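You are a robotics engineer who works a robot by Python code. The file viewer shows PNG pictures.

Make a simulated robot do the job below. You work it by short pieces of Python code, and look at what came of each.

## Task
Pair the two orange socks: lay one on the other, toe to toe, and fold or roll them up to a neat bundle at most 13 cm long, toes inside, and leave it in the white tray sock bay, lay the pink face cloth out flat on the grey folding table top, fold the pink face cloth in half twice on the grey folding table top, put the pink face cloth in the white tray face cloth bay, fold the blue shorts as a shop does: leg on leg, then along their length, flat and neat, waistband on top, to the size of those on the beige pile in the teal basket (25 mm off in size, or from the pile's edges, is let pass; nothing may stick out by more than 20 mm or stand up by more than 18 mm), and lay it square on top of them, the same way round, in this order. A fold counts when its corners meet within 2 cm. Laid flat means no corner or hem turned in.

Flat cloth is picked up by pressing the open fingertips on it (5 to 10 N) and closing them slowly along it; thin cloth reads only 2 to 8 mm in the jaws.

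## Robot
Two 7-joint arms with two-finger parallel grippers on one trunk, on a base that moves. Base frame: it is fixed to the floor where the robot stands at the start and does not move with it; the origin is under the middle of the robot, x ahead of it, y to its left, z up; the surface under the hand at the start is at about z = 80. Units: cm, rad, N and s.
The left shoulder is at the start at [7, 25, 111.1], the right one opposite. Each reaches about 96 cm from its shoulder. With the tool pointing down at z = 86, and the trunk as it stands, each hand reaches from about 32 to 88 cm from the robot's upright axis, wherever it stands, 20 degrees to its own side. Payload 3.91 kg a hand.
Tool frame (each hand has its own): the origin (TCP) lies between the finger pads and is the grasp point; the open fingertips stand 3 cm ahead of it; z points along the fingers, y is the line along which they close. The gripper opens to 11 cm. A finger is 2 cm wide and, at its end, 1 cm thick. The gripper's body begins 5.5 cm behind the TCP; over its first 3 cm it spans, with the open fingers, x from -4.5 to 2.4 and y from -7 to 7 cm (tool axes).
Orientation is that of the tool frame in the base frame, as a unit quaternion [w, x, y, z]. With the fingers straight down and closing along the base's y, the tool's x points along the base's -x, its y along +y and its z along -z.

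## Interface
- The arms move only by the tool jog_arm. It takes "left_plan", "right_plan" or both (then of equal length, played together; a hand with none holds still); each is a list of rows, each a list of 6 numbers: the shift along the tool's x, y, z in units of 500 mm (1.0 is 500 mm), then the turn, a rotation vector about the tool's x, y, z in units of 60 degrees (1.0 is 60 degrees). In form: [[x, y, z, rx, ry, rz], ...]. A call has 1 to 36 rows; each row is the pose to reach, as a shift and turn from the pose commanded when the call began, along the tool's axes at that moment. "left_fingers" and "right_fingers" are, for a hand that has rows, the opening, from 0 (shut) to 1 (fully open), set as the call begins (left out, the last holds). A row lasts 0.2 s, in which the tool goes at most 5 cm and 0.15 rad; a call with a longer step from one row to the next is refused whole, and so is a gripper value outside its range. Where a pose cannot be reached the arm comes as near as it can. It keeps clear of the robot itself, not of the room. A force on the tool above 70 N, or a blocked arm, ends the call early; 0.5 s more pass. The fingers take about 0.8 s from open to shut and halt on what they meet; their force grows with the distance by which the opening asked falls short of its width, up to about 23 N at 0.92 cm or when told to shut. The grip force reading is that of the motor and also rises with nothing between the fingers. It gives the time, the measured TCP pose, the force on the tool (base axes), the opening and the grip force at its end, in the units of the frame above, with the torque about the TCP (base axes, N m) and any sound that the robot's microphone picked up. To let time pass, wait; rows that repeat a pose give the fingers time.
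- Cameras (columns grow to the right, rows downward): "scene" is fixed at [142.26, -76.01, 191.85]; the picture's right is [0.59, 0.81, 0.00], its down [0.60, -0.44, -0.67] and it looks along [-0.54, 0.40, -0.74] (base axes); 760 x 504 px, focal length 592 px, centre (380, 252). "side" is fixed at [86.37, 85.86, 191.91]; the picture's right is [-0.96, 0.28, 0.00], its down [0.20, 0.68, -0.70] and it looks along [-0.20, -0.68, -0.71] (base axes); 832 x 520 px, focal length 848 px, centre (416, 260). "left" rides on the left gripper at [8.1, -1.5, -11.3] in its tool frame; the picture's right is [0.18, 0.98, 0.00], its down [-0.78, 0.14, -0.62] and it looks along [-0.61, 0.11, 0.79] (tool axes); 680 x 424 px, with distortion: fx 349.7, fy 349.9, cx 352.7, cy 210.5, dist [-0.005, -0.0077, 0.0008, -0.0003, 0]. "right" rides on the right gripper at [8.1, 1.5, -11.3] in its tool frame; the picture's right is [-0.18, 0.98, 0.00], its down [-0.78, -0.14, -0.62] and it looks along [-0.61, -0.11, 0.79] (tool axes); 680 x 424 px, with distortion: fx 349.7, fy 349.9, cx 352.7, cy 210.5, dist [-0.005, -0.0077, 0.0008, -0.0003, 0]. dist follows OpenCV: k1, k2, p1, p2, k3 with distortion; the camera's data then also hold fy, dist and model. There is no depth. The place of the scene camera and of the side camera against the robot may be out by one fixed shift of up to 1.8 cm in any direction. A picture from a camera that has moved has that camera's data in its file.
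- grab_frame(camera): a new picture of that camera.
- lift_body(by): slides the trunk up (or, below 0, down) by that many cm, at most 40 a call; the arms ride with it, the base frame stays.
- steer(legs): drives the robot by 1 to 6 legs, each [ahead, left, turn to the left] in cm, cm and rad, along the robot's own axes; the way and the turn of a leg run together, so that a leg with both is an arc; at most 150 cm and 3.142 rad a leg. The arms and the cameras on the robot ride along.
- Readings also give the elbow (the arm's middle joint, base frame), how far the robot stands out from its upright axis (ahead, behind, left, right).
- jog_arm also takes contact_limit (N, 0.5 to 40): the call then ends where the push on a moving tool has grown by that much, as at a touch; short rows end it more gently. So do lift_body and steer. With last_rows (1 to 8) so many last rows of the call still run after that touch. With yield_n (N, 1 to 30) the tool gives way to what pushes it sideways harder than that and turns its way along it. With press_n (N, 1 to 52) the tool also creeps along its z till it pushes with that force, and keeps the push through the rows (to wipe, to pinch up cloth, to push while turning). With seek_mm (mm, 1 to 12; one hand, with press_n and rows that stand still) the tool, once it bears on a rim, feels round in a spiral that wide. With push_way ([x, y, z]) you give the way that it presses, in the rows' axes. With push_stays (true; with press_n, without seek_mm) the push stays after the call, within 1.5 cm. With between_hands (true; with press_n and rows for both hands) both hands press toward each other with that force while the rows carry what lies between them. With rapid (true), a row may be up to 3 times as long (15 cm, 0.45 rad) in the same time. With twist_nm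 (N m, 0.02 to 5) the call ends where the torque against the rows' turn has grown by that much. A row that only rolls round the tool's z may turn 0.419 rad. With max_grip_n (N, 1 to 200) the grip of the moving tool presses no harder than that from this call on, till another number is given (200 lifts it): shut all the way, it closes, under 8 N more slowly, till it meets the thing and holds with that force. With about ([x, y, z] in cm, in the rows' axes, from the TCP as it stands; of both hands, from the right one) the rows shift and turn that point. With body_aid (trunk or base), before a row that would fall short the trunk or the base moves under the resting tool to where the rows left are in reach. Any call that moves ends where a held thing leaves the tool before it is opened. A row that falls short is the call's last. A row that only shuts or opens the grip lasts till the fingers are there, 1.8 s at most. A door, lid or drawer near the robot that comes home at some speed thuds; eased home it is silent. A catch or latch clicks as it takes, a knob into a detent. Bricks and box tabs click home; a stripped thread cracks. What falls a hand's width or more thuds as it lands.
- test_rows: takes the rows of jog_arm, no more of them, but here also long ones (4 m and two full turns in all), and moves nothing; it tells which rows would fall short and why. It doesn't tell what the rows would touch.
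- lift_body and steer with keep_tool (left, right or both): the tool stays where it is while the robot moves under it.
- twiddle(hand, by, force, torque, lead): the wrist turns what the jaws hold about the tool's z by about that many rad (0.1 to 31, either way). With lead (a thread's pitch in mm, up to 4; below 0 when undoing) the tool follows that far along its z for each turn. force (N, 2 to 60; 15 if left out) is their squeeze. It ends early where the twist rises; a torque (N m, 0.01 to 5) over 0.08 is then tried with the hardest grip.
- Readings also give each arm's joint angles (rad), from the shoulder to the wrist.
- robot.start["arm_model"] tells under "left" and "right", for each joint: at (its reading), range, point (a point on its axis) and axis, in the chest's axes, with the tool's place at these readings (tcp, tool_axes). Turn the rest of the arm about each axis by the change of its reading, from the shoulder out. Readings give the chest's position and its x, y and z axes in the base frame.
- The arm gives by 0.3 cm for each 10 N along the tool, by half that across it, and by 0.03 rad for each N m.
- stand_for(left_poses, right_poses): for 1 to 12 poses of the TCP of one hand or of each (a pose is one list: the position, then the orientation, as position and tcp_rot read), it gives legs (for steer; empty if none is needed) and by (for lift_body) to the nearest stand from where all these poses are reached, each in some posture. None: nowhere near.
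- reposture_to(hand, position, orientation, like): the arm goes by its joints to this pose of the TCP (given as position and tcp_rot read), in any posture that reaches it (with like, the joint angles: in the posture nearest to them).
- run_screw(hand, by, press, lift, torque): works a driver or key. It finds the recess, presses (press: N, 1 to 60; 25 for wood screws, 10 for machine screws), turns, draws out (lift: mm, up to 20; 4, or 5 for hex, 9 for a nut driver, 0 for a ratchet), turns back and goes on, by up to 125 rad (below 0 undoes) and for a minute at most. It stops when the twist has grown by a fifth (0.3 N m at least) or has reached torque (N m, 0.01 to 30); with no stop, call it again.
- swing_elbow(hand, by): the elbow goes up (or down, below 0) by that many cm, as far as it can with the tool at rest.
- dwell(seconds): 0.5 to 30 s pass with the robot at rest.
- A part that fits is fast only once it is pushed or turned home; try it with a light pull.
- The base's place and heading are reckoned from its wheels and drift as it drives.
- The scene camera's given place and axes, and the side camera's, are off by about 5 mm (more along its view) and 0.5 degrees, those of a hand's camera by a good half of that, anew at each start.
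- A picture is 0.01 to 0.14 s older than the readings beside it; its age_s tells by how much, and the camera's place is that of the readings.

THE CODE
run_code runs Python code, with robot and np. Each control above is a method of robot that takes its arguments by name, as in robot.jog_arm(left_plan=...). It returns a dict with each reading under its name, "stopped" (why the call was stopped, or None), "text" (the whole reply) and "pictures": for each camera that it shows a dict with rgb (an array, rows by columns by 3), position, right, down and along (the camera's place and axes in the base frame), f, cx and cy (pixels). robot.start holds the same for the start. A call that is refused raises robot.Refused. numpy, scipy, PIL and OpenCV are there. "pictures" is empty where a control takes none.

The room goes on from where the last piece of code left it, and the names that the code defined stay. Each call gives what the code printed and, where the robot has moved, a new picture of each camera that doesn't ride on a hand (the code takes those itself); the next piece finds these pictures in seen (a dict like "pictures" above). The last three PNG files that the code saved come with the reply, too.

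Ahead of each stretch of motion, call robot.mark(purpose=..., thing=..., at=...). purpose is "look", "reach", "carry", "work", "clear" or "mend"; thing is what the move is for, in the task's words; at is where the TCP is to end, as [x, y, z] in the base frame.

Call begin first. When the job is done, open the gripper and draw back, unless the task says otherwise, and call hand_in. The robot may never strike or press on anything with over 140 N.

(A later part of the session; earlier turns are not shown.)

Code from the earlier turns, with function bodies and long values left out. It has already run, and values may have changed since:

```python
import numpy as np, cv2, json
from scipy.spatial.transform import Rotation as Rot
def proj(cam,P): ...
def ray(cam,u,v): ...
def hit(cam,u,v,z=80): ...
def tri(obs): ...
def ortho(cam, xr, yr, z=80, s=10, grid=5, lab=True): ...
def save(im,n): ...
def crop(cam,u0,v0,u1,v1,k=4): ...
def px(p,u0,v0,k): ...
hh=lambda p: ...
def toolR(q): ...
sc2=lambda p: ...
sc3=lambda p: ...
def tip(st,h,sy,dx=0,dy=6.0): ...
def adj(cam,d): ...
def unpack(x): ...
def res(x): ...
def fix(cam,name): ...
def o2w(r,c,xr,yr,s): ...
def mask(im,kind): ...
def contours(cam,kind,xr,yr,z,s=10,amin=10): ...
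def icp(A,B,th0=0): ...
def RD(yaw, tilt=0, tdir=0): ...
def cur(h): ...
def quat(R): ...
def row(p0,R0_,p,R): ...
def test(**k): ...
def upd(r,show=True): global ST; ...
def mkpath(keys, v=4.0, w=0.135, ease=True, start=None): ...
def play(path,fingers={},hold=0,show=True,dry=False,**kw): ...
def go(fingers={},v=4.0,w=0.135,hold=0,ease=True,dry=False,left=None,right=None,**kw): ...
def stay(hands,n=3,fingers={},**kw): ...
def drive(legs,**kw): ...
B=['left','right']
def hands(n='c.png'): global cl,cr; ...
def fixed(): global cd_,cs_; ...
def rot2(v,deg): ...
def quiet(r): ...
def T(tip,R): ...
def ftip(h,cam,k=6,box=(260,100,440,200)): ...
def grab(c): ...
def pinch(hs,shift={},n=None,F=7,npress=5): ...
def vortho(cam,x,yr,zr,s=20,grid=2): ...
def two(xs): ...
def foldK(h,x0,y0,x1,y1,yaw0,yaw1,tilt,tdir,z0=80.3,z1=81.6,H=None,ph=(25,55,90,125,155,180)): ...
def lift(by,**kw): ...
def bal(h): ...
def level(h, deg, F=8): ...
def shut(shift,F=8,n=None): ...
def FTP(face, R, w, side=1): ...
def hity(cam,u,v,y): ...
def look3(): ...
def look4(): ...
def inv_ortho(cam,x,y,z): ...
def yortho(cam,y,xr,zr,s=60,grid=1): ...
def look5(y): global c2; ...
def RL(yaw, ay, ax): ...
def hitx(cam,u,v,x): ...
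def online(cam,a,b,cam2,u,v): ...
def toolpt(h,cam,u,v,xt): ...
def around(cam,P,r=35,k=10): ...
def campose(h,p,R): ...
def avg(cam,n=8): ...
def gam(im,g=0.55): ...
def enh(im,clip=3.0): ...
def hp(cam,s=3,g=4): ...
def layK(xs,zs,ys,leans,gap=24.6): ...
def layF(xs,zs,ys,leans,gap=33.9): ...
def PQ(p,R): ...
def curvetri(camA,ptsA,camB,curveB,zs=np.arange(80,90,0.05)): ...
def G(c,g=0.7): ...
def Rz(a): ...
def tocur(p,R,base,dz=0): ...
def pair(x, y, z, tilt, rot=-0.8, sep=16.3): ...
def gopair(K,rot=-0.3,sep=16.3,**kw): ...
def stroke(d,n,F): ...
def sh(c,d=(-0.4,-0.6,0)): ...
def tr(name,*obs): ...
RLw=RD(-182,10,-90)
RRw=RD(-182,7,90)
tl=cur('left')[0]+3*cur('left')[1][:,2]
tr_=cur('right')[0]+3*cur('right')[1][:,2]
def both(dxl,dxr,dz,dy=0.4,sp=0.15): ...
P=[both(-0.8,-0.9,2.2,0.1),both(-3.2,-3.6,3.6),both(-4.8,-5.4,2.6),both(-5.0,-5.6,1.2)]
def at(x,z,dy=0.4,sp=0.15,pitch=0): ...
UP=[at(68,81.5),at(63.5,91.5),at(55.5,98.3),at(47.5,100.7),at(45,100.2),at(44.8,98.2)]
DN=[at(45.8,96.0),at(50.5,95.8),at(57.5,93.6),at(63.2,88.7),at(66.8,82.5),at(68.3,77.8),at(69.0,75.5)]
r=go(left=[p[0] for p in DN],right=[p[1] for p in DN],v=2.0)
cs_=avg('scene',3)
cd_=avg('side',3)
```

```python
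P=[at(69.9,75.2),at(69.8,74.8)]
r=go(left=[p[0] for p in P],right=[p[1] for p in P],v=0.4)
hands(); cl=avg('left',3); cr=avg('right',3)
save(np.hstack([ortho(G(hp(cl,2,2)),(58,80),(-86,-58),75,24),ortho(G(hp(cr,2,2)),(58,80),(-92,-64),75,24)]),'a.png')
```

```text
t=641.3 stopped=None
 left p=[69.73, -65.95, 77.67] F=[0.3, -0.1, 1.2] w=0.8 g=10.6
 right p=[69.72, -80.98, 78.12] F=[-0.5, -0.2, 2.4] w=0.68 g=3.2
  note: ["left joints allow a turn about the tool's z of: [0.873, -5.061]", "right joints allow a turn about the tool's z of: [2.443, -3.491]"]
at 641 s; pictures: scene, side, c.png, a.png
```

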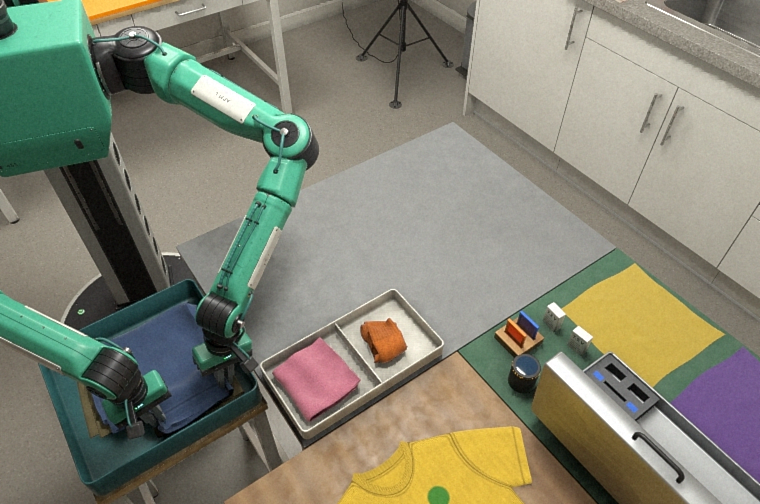

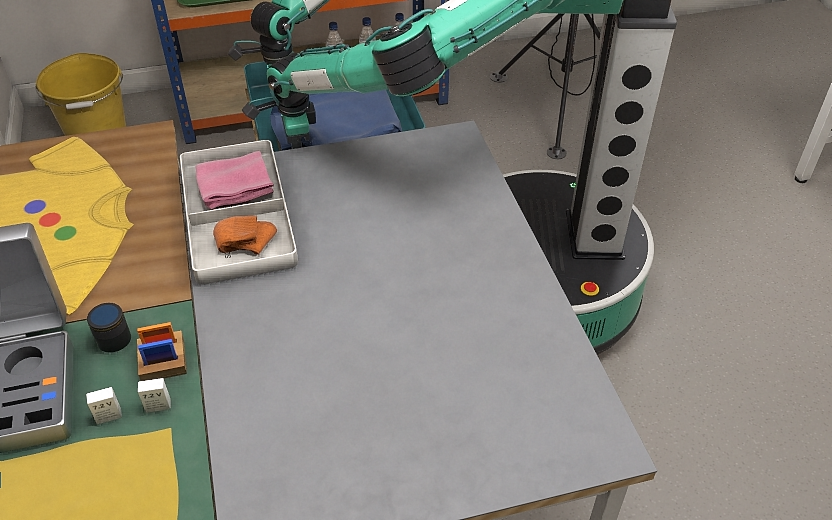

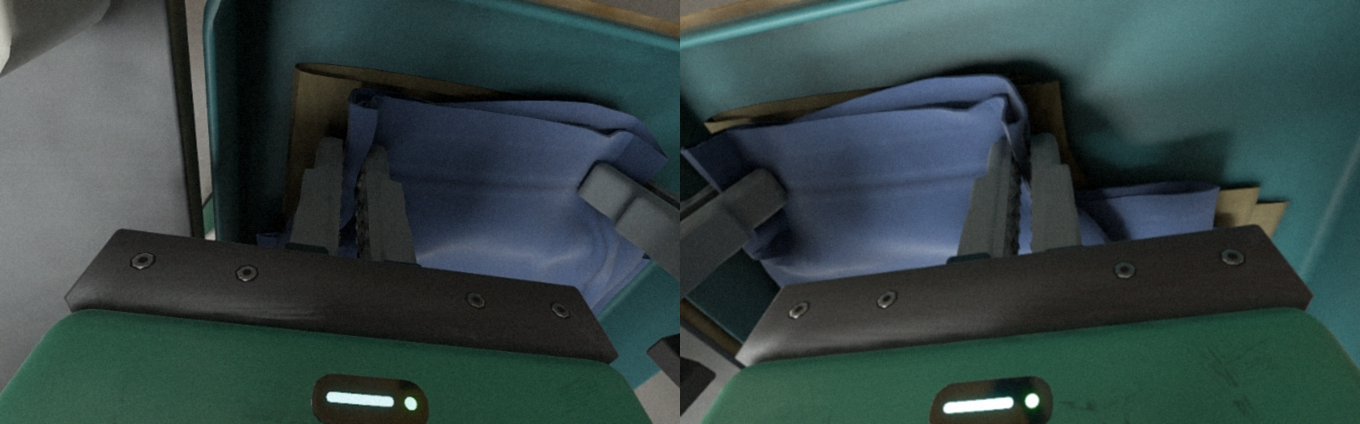

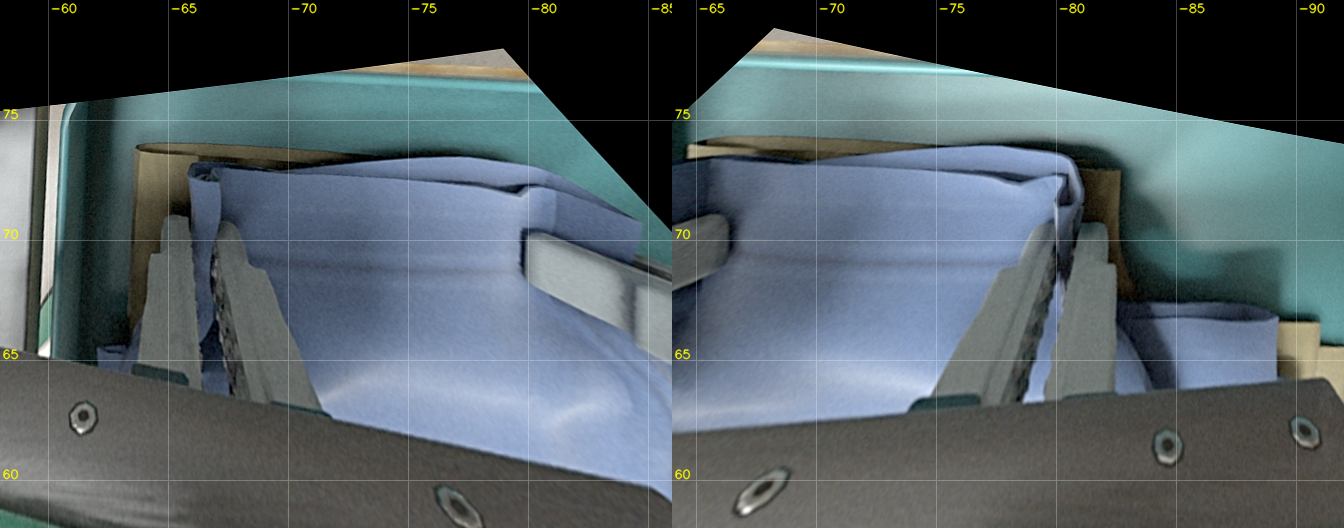

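```python
robot.mark(purpose='clear',thing='blue shorts: let go of the waistband',at=[69.5,-65,82])
L1=T([69.8,-65.7,74.9],RD(-182,7,-90)); R1=T([69.8,-81.5,75.25],RD(-182,6,90))
r=go(left=[L1],right=[R1],fingers={'left':2.4,'right':2.4},max_grip_n=200,v=0.3)
r=go(left=[T([69.8,-65.0,76.5],RD(-182,5,-90)),T([69.5,-64.8,79.8],RD(-182,3,-90))],right=[T([69.8,-82.2,76.8],RD(-182,4,90)),T([69.8,-82.4,80],RD(-182,3,90))],v=1.2)
hands(); cs_=avg('scene',3); cd_=avg('side',3); cl=avg('left',3); cr=avg('right',3); S,D=sh(cs_),sh(cd_)
save(np.vstack([crop(G(hp(cl,2,2)),250,0,670,230,3),crop(G(hp(cr,2,2)),0,0,420,260,3)]),'a.png')
save(crop(G(hp(cs_,2,2.5),.8),50,284,280,474,5),'b.png')
```

```text
t=642.7 stopped=None
 left p=[69.8, -65.33, 77.76] F=[0.2, -0.6, 0.3] w=2.42 g=0.3
 right p=[69.66, -81.9, 78.27] F=[-0.1, 0.4, -0.1] w=2.38 g=0.9
  note: ["left joints allow a turn about the tool's z of: [0.873, -5.061]", "right joints allow a turn about the tool's z of: [2.443, -3.491]"]
t=644.3 stopped=None
 left p=[69.52, -64.6, 82.7] F=[0.3, -0.3, -0.1] w=2.4 g=0.0
 right p=[69.63, -82.64, 83.06] F=[-0.3, 0.0, 0.1] w=2.38 g=0.1
  note: ["left joints allow a turn about the tool's z of: [0.873, -5.061]", "right joints allow a turn about the tool's z of: [2.443, -3.491]"]
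at 644 s; pictures: scene, side, c.png, a.png, b.png
```

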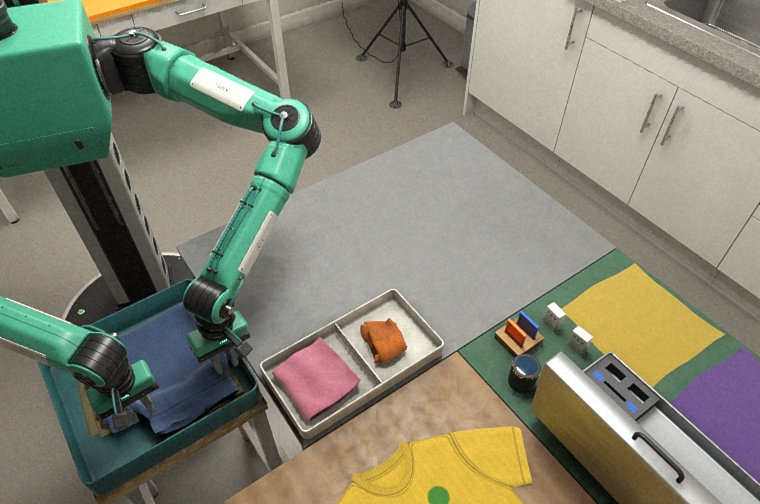

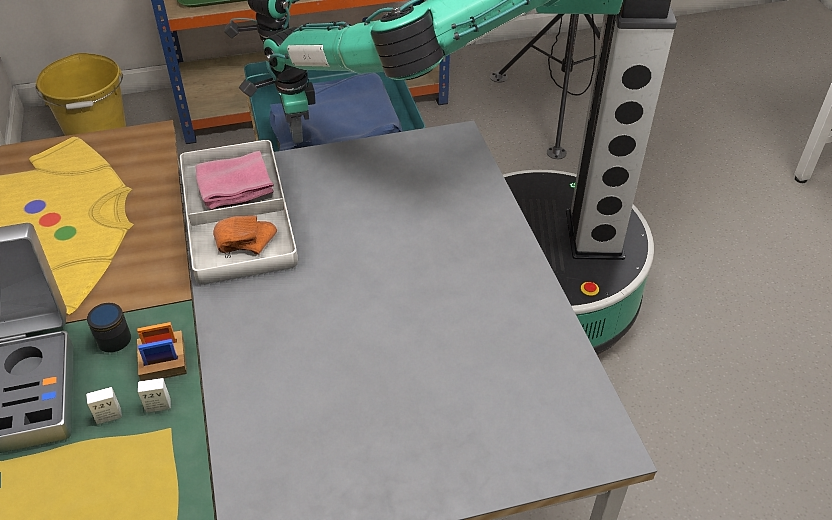

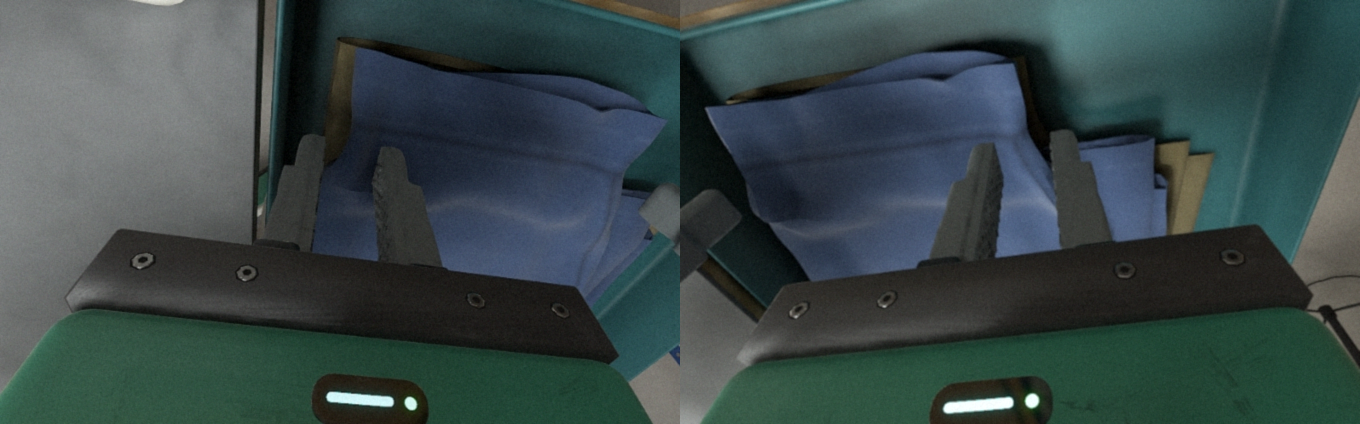

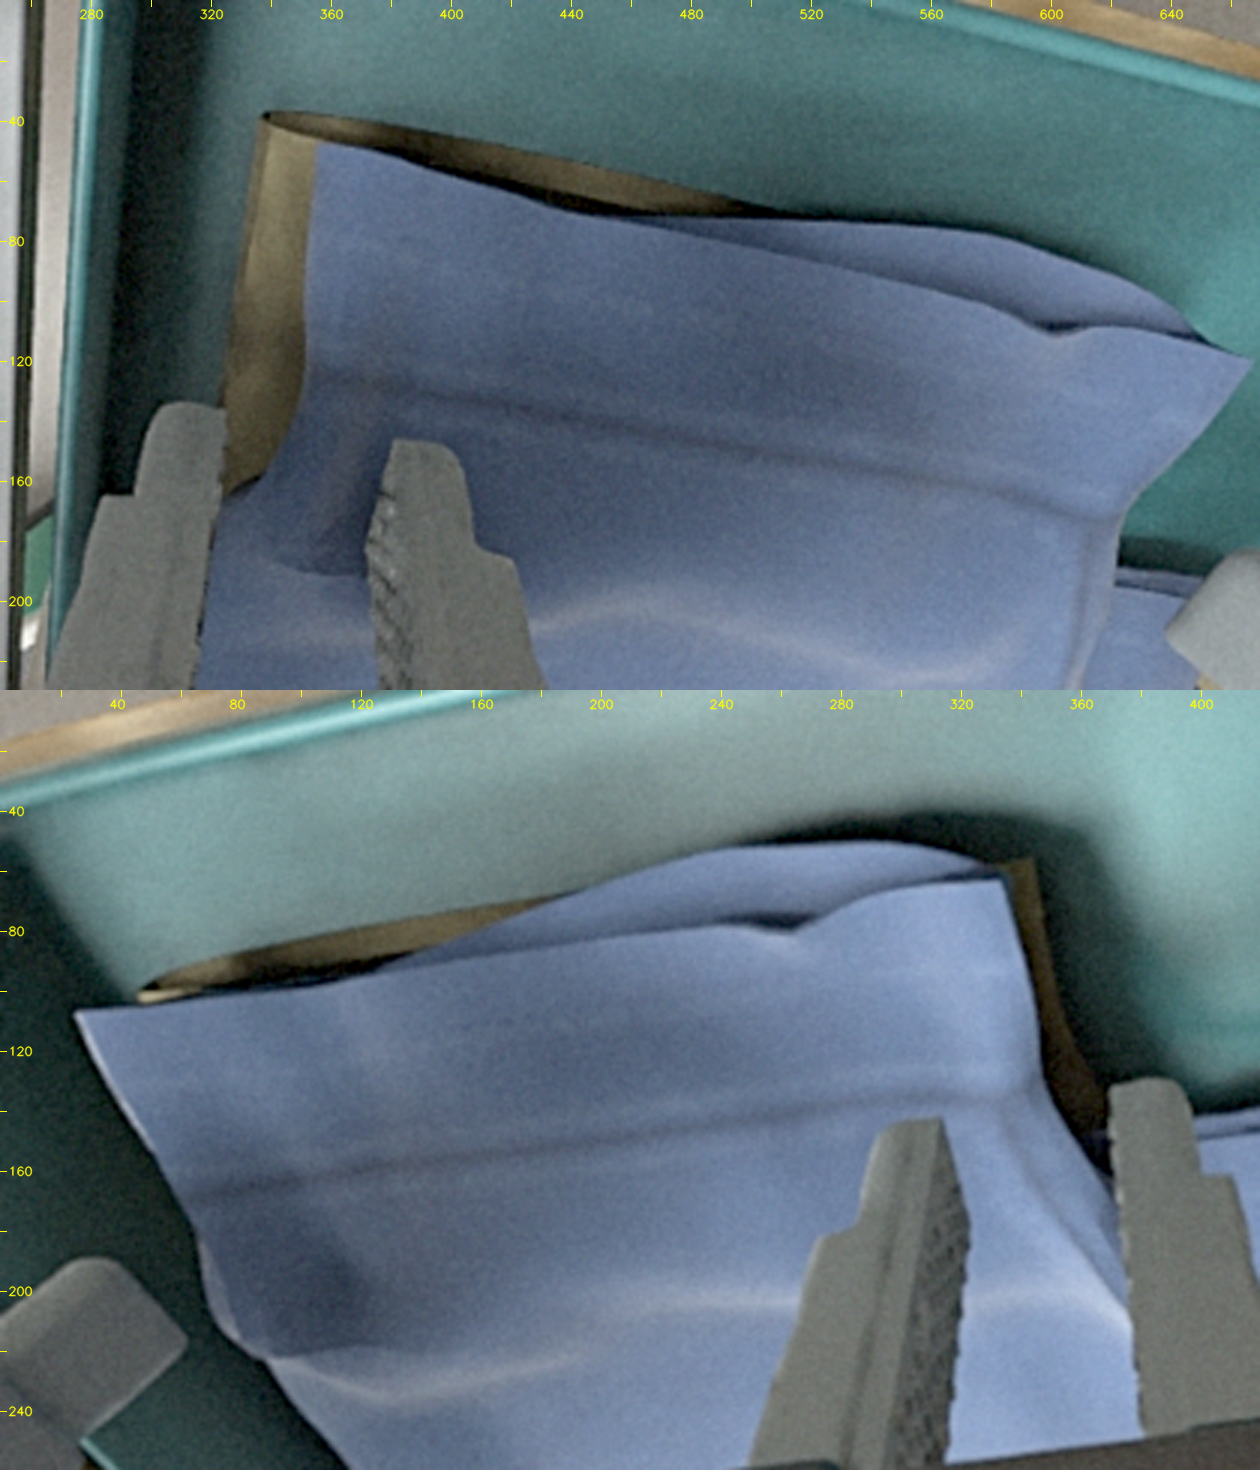

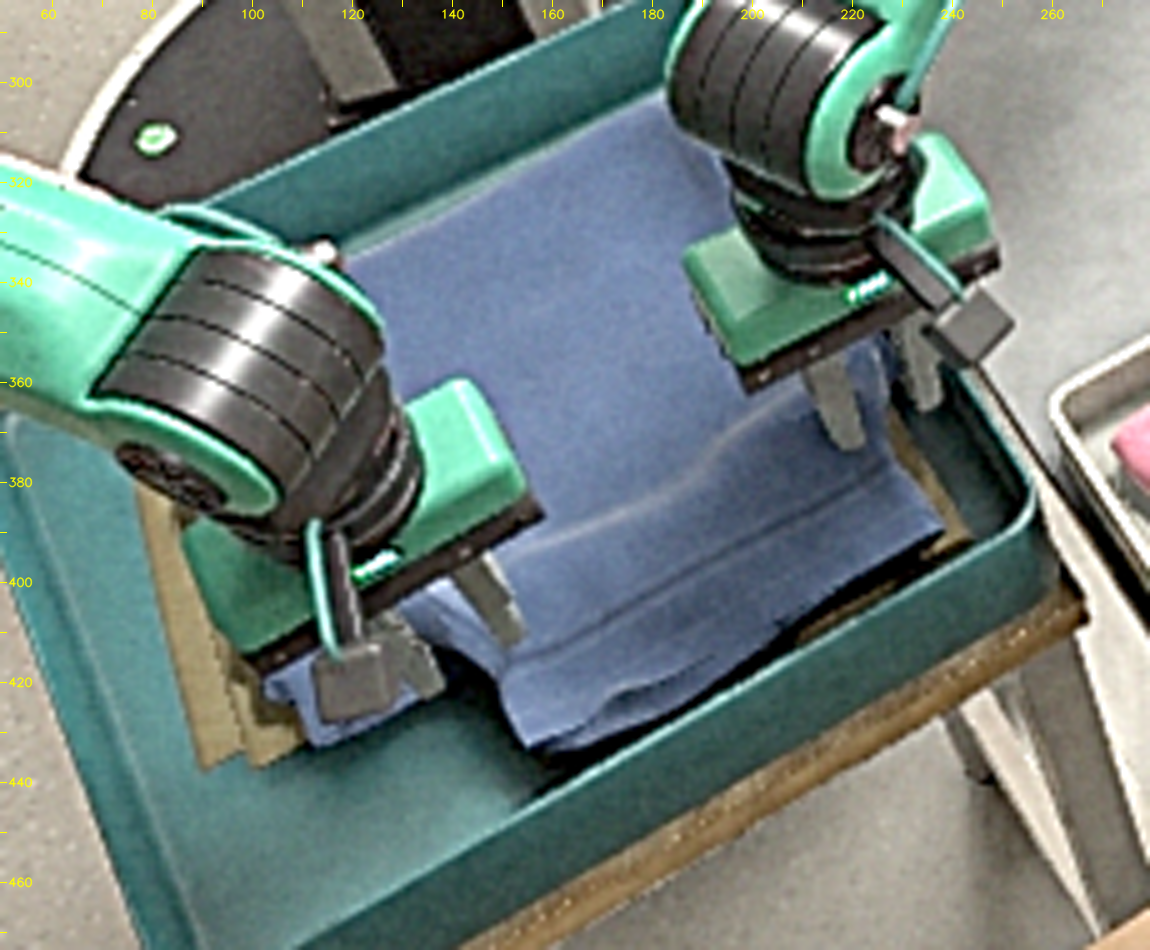

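```python
tr('right corner',(cl,667,120),(cr,334,63)); tr('  ',(S,155,433),(cr,334,63))
tr('kink',(cl,602,111),(cr,263,82))
tr('left corner',(cl,355,47),(cr,25,107)); tr('  ',(S,238.5,389),(cr,25,107)); tr('  ',(S,238.5,389),(cl,355,47))
tr('band base right',(cl,622,172),(cr,342,135))
tr('band base left',(cl,352,124),(cr,62,168));tr('  ',(S,226,375),(cr,62,168))
tr('left kink',(cl,340,187),(cr,88,221))
tr('bulge',(cl,578,77),(cr,245,52))
print('pile L',np.round(hit(cl,338,40,73.5),1),'pile R',np.round(hit(cr,343,56,73.3),1))
```

```text
right corner [ 72.7 -82.3  76.7] [0.28, 0.28]
   [ 73.  -82.4  76.4] [0.14, 0.14]
kink [ 72.5 -78.4  76.4] [0.2, 0.2]
left corner [ 73.9 -64.5  76.6] [0.2, 0.2]
   [ 74.2 -64.3  76.4] [0.05, 0.05]
   [ 73.6 -64.4  75.5] [0.18, 0.18]
band base right [ 69.  -81.8  76.7] [0.12, 0.12]
band base left [ 70.4 -64.8  77.4] [0.1, 0.1]
   [ 70.6 -65.1  77.8] [0.1, 0.1]
left kink [ 67.  -64.5  78.2] [0.02, 0.02]
bulge [ 73.7 -77.4  74.7] [0.25, 0.25]
pile L [ 73.3 -63.8  73.5] pile R [ 72.4 -82.4  73.3]
at 644 s; pictures: none, as the robot has not moved
```

```python
robot.mark(purpose='work',thing='blue shorts: pat the left edge and the ruck flat',at=[67.7,-64.8,77.5])
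RLw=RD(-182,3,-90); RRw=RD(-182,3,90)
r=go(left=[T([67.9,-66.6,79.2],RLw),T([67.7,-65.8,76.5],RLw),T([67.7,-65.0,74.9],RLw)],right=[T([66,-81,79.3],RRw),T([65,-80.6,77],RRw),T([64.6,-80.6,75.4],RRw)],fingers={'left':0.6},v=1.0)
r=stay(B,9,press_n=14)
hands(); cl=avg('left',3); cr=avg('right',3)
save(np.hstack([ortho(G(hp(cl,2,2)),(58,80),(-86,-58),75,24),ortho(G(hp(cr,2,2)),(58,80),(-92,-64),75,24)]),'a.png')
```

```text
t=646.9 stopped=None
 left p=[67.65, -64.82, 77.79] F=[0.2, -0.8, 0.5] w=0.62 g=0.2
 right p=[64.44, -80.83, 78.38] F=[-0.2, 0.3, 0.4] w=2.38 g=0.1
  note: ["left joints allow a turn about the tool's z of: [0.873, -5.061]", "right joints allow a turn about the tool's z of: [2.269, -3.665]"]
t=648.9 stopped=None
 left p=[67.68, -64.84, 77.29] F=[-1.0, 2.0, 13.3] w=0.62 g=0.3
 right p=[64.43, -80.78, 77.9] F=[-1.2, -2.1, 14.2] w=2.4 g=0.3
  note: ["left joints allow a turn about the tool's z of: [0.873, -5.061]", "right joints allow a turn about the tool's z of: [2.269, -3.665]"]
at 649 s; pictures: scene, side, c.png, a.png
```

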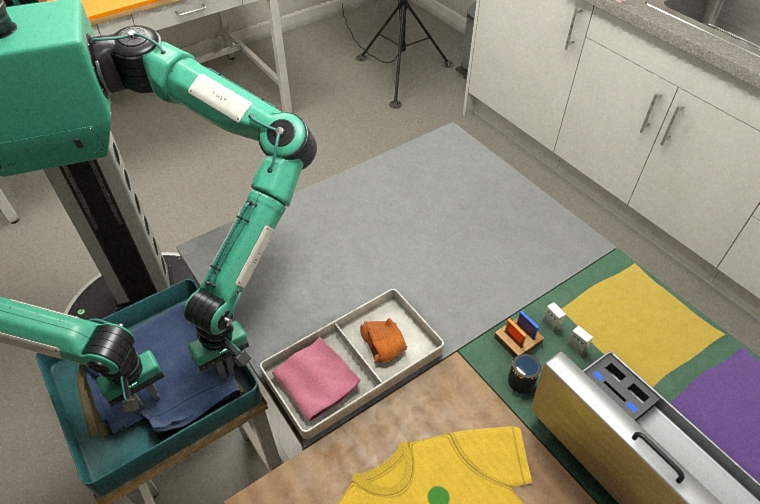

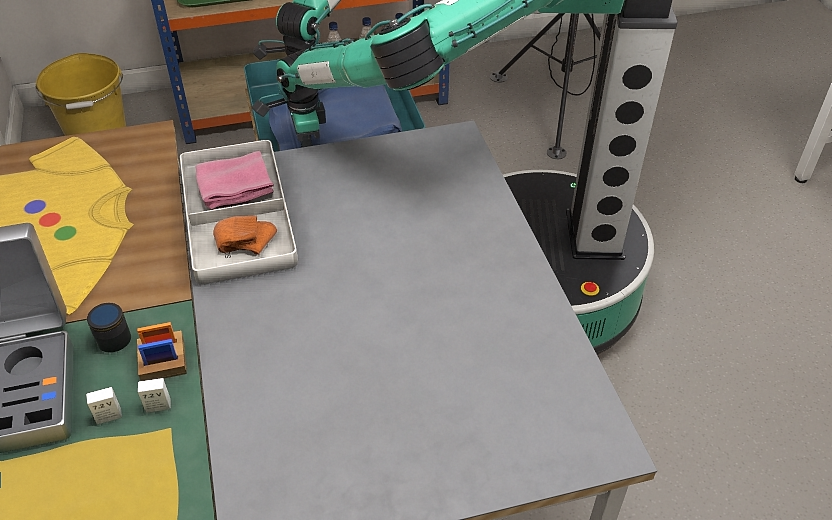

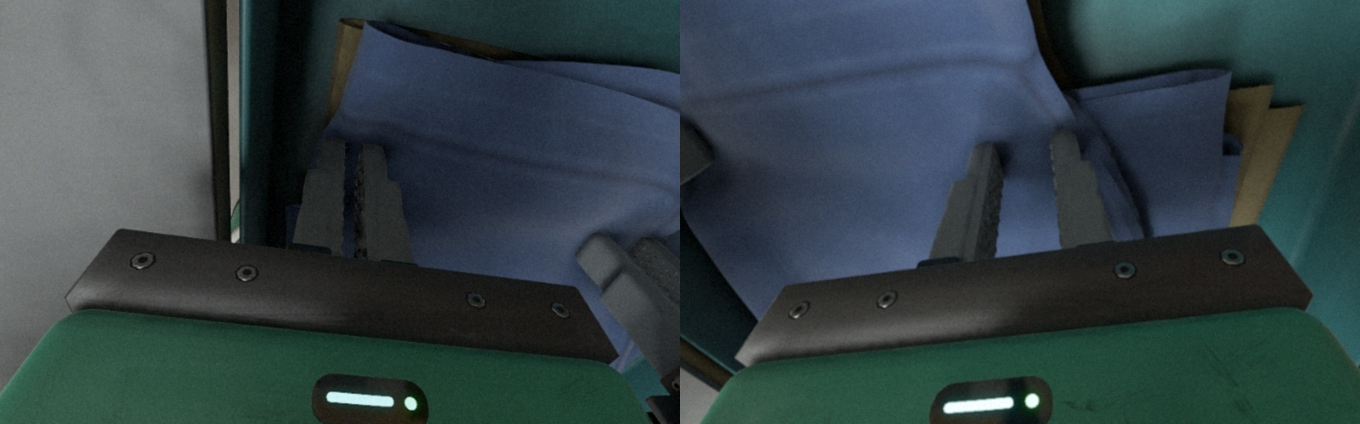

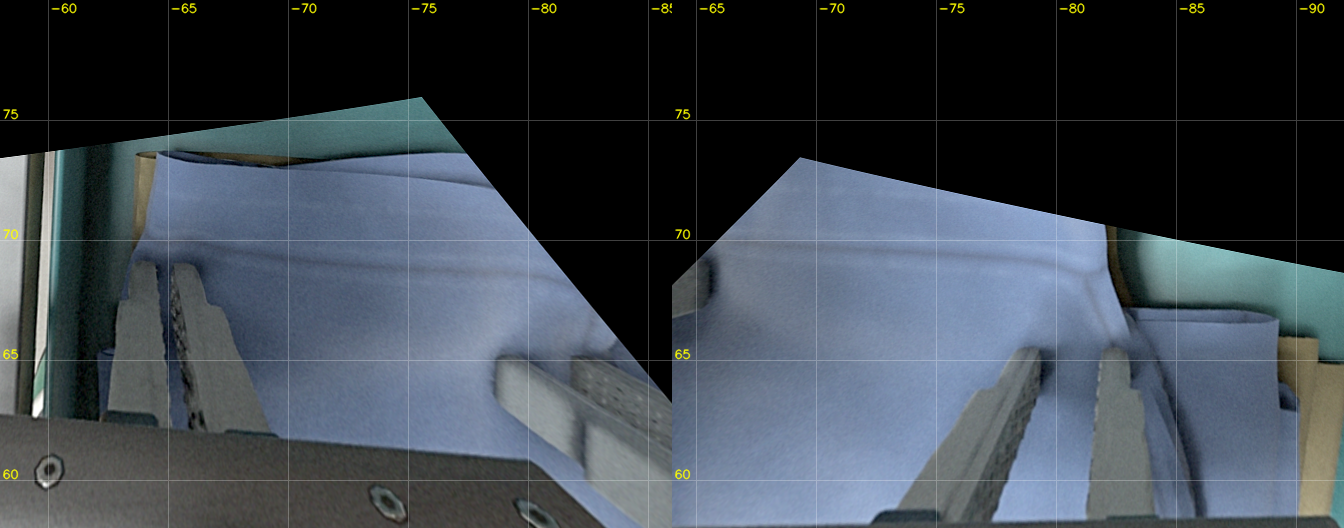

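```python
robot.mark(purpose='work',thing='blue shorts: crease the cross fold',at=[46.6,-66.5,78])
RLq=RD(-92.5); RRq=RD(-268)
r=go(left=[((67.6,-64.8,80.5),RD(-178)),((60,-65.5,84.5),RD(-145)),((51,-66.5,85),RD(-103)),((47,-67,84),RLq)],
     right=[((64.3,-80.9,81),RD(-186)),((58,-82.5,84.8),RD(-215)),((50.5,-84,85.2),RD(-257)),((46.5,-84.5,84.2),RRq)],v=2.5)
hands(); cs_=avg('scene',4); cd_=avg('side',4); cl=avg('left',4); cr=avg('right',4); S,D=sh(cs_),sh(cd_)
save(np.vstack([crop(G(hp(cl,2,2)),260,0,680,170,3),crop(G(hp(cr,2,2)),10,0,430,200,3)]),'a.png')
save(crop(G(hp(cs_,2,2.5),.8),50,284,280,474,5),'b.png')
save(crop(G(hp(cd_,2,2.5),.8),250,55,410,160,8),'c.png')
```

```text
t=652.4 stopped=None
 left p=[46.97, -67.1, 83.71] F=[0.3, -0.3, 0.1] w=0.62 g=0.1
 right p=[46.5, -84.54, 83.91] F=[0.1, -0.3, -0.2] w=2.38 g=0.0
  note: ["left joints allow a turn about the tool's z of: [3.316, -2.967]", "right joints allow a turn about the tool's z of: [0.698, -5.76]"]
at 652 s; pictures: scene, side, a.png, b.png, c.png
```

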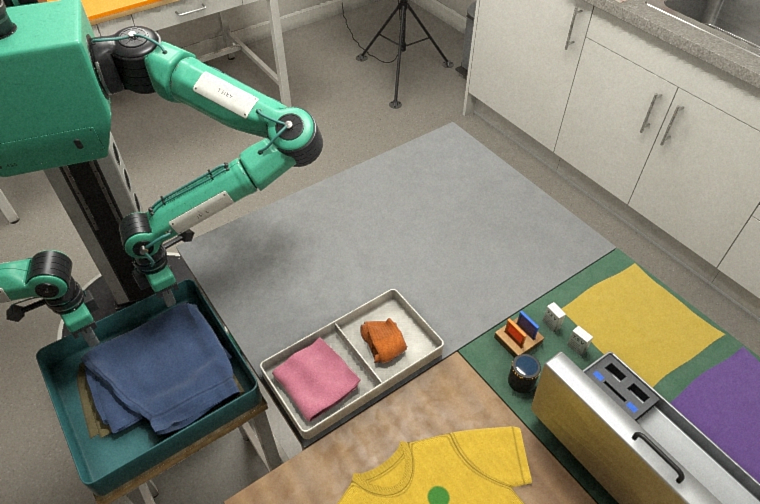

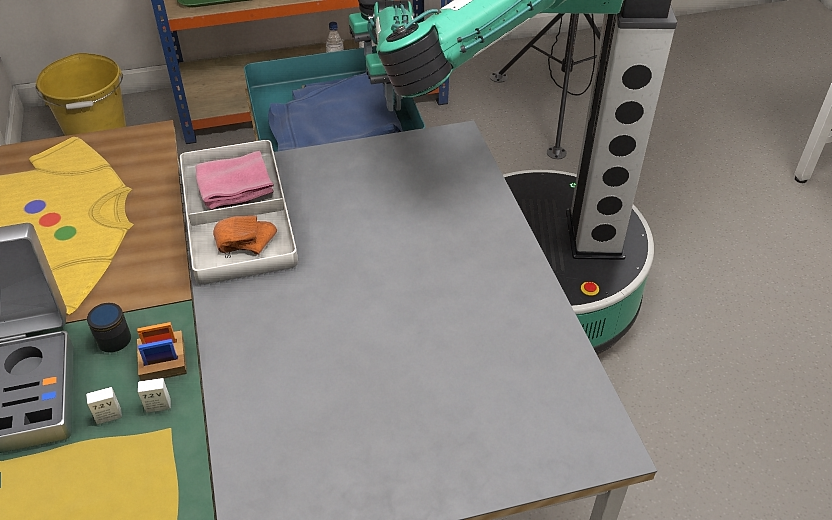

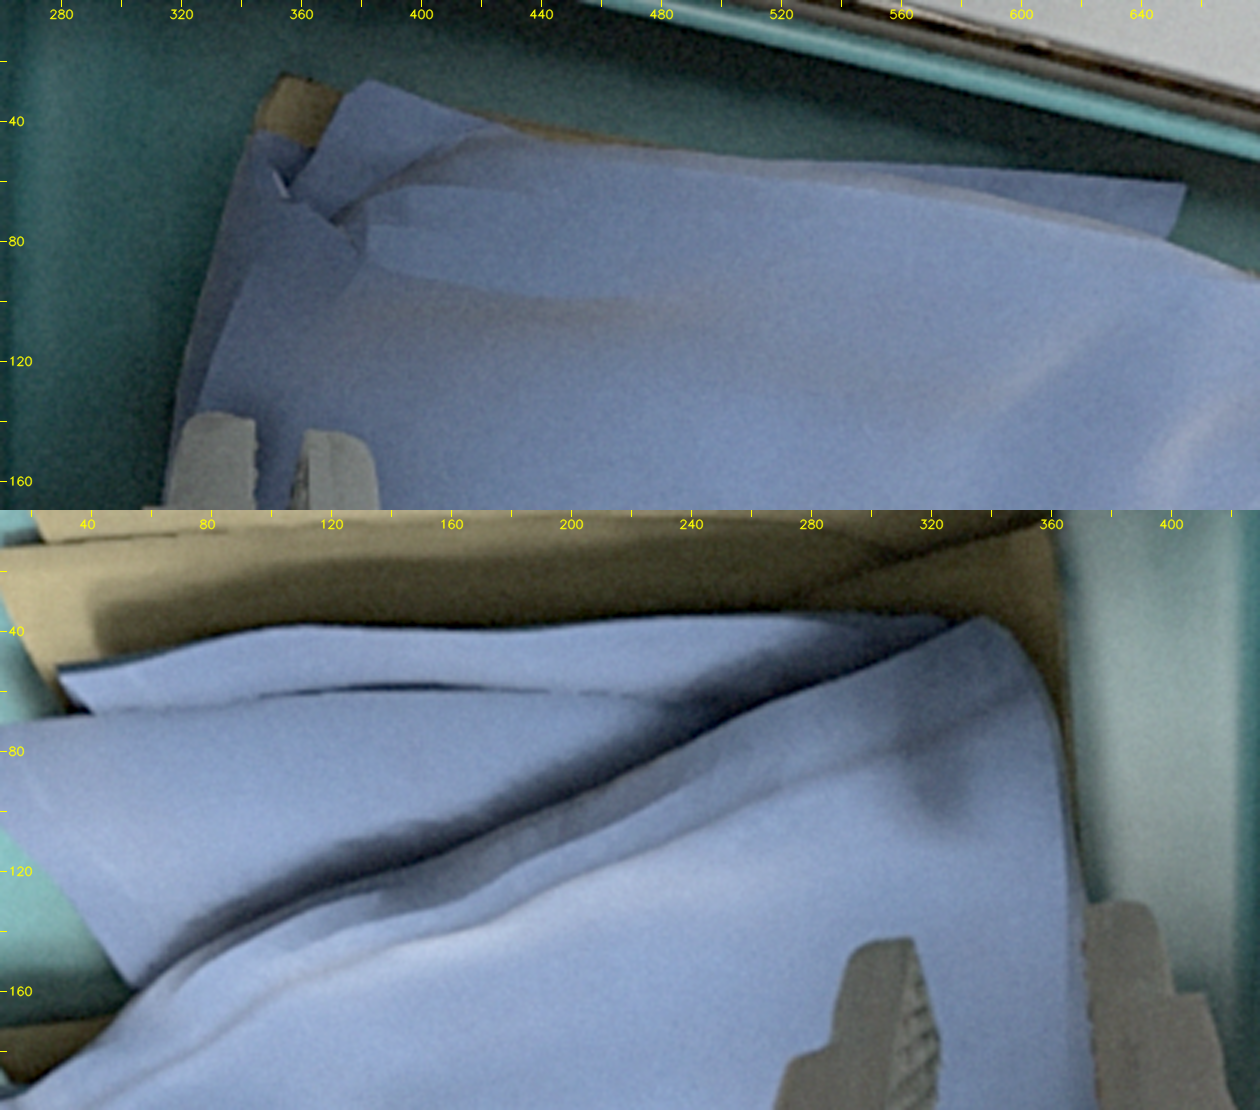

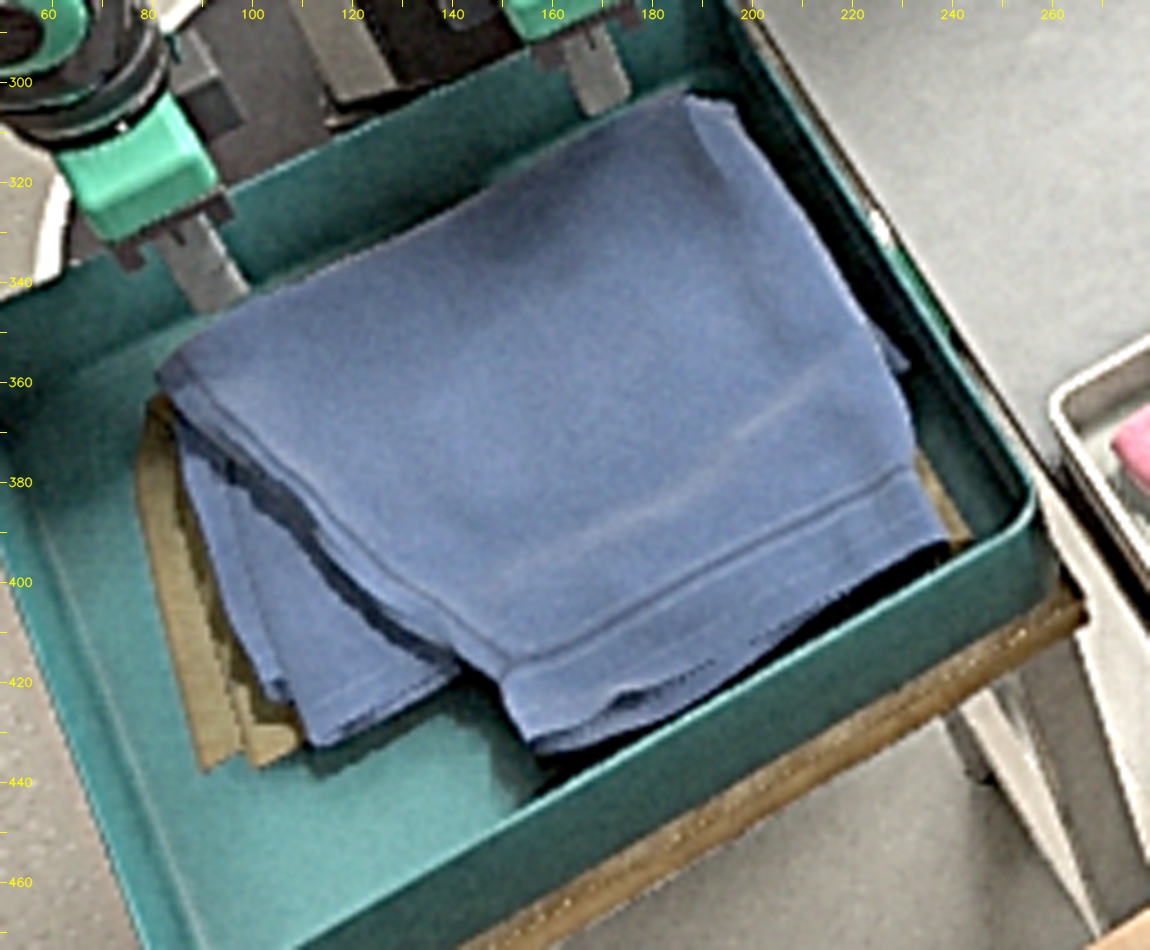

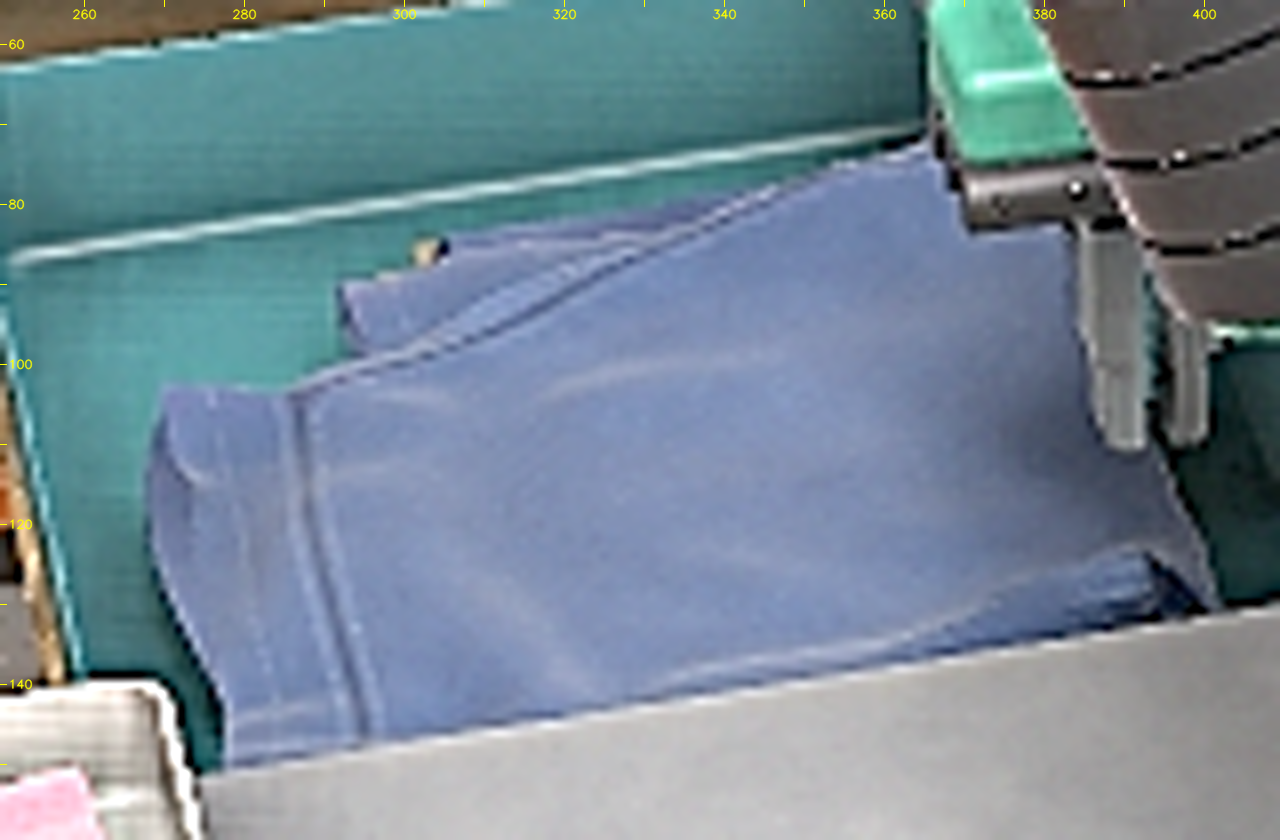

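```python
seamR=[(40,196),(85,172),(130,150),(170,137),(210,115),(270,93),(310,78),(345,65),(356,60)]
seamS=[(152,416),(140,409),(128,403),(118,394),(110,383),(100,373),(92,365),(86,358),(84.5,355)]
zs=np.arange(73.5,80,0.05)
print(curvetri(cr,seamR,S,seamS,zs))
seamD=[(287,104),(305,98),(325,90),(345,80),(355,75),(366,72)]
print(curvetri(cr,seamR,D,seamD,zs))
print(curvetri(D,seamD,S,seamS,zs))
tr('fold right tip',(cr,337,35),(S,80.7,359))
tr('crotch tip',(cl,382,26),(S,196.5,305)); tr('crotch slit',(cl,352,58),(S,187,302)); tr('crotch slit',(cl,357,66),(D,393,124)); tr('  ',(S,187.5,302.5),(D,393,124))
tr('left corner',(S,239.3,391.5),(D,277.5,150)); tr('right corner',(S,156,432.5),(D,269.7,102.7))
print('crest',[np.round(hit(cl,*uv,75.8),1).tolist() for uv in [(345,45),(330,90),(315,160)]],[np.round(hit(cr,*uv,75.8),1).tolist() for uv in [(358,65),(365,110),(372,190)]])
```

```text
[([68.3, -81.9, 76.2], 0.1), ([66.7, -81.9, 73.5], 0.2), ([57.3, -85.9, 79.9], 0.7), ([55.0, -86.3, 79.9], 1.6), ([52.6, -87.1, 79.9], 0.6), ([49.6, -87.6, 79.8], 0.0), ([47.9, -87.6, 78.4], 1.0), ([46.3, -87.5, 76.7], 2.5), ([45.7, -87.5, 76.1], 2.9)]
[([68.4, -81.9, 76.1], 0.1), ([64.2, -83.2, 76.0], 0.1), ([60.2, -84.4, 76.3], 0.1), ([56.9, -85.0, 76.8], 0.2), ([53.9, -86.1, 77.2], 0.1), ([50.2, -87.0, 77.7], 0.1), ([48.1, -87.4, 77.5], 2.8), ([46.3, -87.6, 77.1], 9.8), ([45.7, -87.8, 77.0], 12.0)]
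[([69.1, -81.6, 76.1], 0.3), ([64.5, -83.6, 75.6], 0.0), ([59.3, -85.5, 75.6], 0.1), ([54.2, -86.5, 76.9], 0.1), ([51.5, -87.2, 77.4], 0.1), ([48.7, -87.8, 77.3], 0.1)]
fold right tip [ 46.5 -88.9  76.1] [0.12, 0.12]
crotch tip [ 47.9 -62.   75.8] [0.02, 0.02]
crotch slit [ 46.6 -63.5  76.8] [0.04, 0.04]
crotch slit [ 47.5 -63.7  78.5] [0.81, 0.81]
   [ 48.4 -63.8  78.8] [0.05, 0.05]
left corner [ 74.4 -64.6  76.3] [0.34, 0.34]
right corner [ 73.1 -82.3  76.6] [0.15, 0.15]
crest [[46.2, -63.2, 75.8], [45.7, -65.6, 75.8], [45.1, -70.1, 75.8]] [[45.7, -87.2, 75.8], [45.6, -84.6, 75.8], [45.8, -79.0, 75.8]]
at 652 s; pictures: none, as the robot has not moved
```

```python
r=go(left=[((47.4,-65.2,81.5),RLq),((47.4,-65.0,78.4),RLq)],right=[((46.5,-86.3,81.5),RRq),((46.5,-86.5,78.5),RRq)],fingers={'left':0.3,'right':0.3},v=1.2)
r=stay(B,10,press_n=20)
hands(); cd_=avg('side',3); cs_=avg('scene',3)
a=crop(G(hp(cs_,2,2.5),.8),60,284,220,400,4)
save(a,'a.png')
r=go(left=[((47.4,-65.2,81),RLq),((47.2,-68.3,83.3),RLq)],right=[((46.5,-86.4,81),RRq),((46.6,-83,83.5),RRq)],v=1.6)
cs_=avg('scene',4); cd_=avg('side',4); cl=avg('left',4); cr=avg('right',4); S,D=sh(cs_),sh(cd_)
save(np.vstack([crop(G(hp(cl,2,2)),260,0,680,170,3),crop(G(hp(cr,2,2)),10,0,430,200,3)]),'b.png')
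save(np.vstack([crop(G(hp(cs_,2,2.5),.8),60,290,220,400,6),crop(G(hp(cd_,2,2.5),.8),250,55,410,160,6)]),'a.png')
```

```text
t=654.3 stopped=None
 left p=[47.3, -65.14, 78.23] F=[0.0, -1.9, 3.8] w=0.3 g=0.1
 right p=[46.48, -86.57, 78.43] F=[-0.4, -0.8, 5.5] w=0.2 g=0.1
  note: ["left joints allow a turn about the tool's z of: [3.316, -3.665]", "right joints allow a turn about the tool's z of: [0.873, -5.76]"]
t=656.6 stopped=None
 left p=[47.36, -65.17, 77.7] F=[-1.2, 2.0, 19.5] w=0.3 g=0.0
 right p=[46.53, -86.44, 77.58] F=[-1.8, -0.9, 19.7] w=0.15 g=0.1
  note: ["left joints allow a turn about the tool's z of: [3.316, -3.84]", "right joints allow a turn about the tool's z of: [0.873, -5.76]"]
t=661.3 stopped=None
 left p=[47.23, -68.18, 83.21] F=[0.0, -0.5, 0.1] w=0.33 g=0.0
 right p=[46.49, -83.09, 83.14] F=[-0.6, -0.3, -0.2] w=0.2 g=0.1
  note: ["left joints allow a turn about the tool's z of: [3.316, -2.967]", "right joints allow a turn about the tool's z of: [0.698, -5.76]"]
at 661 s; pictures: scene, side, c.png, b.png, a.png
```

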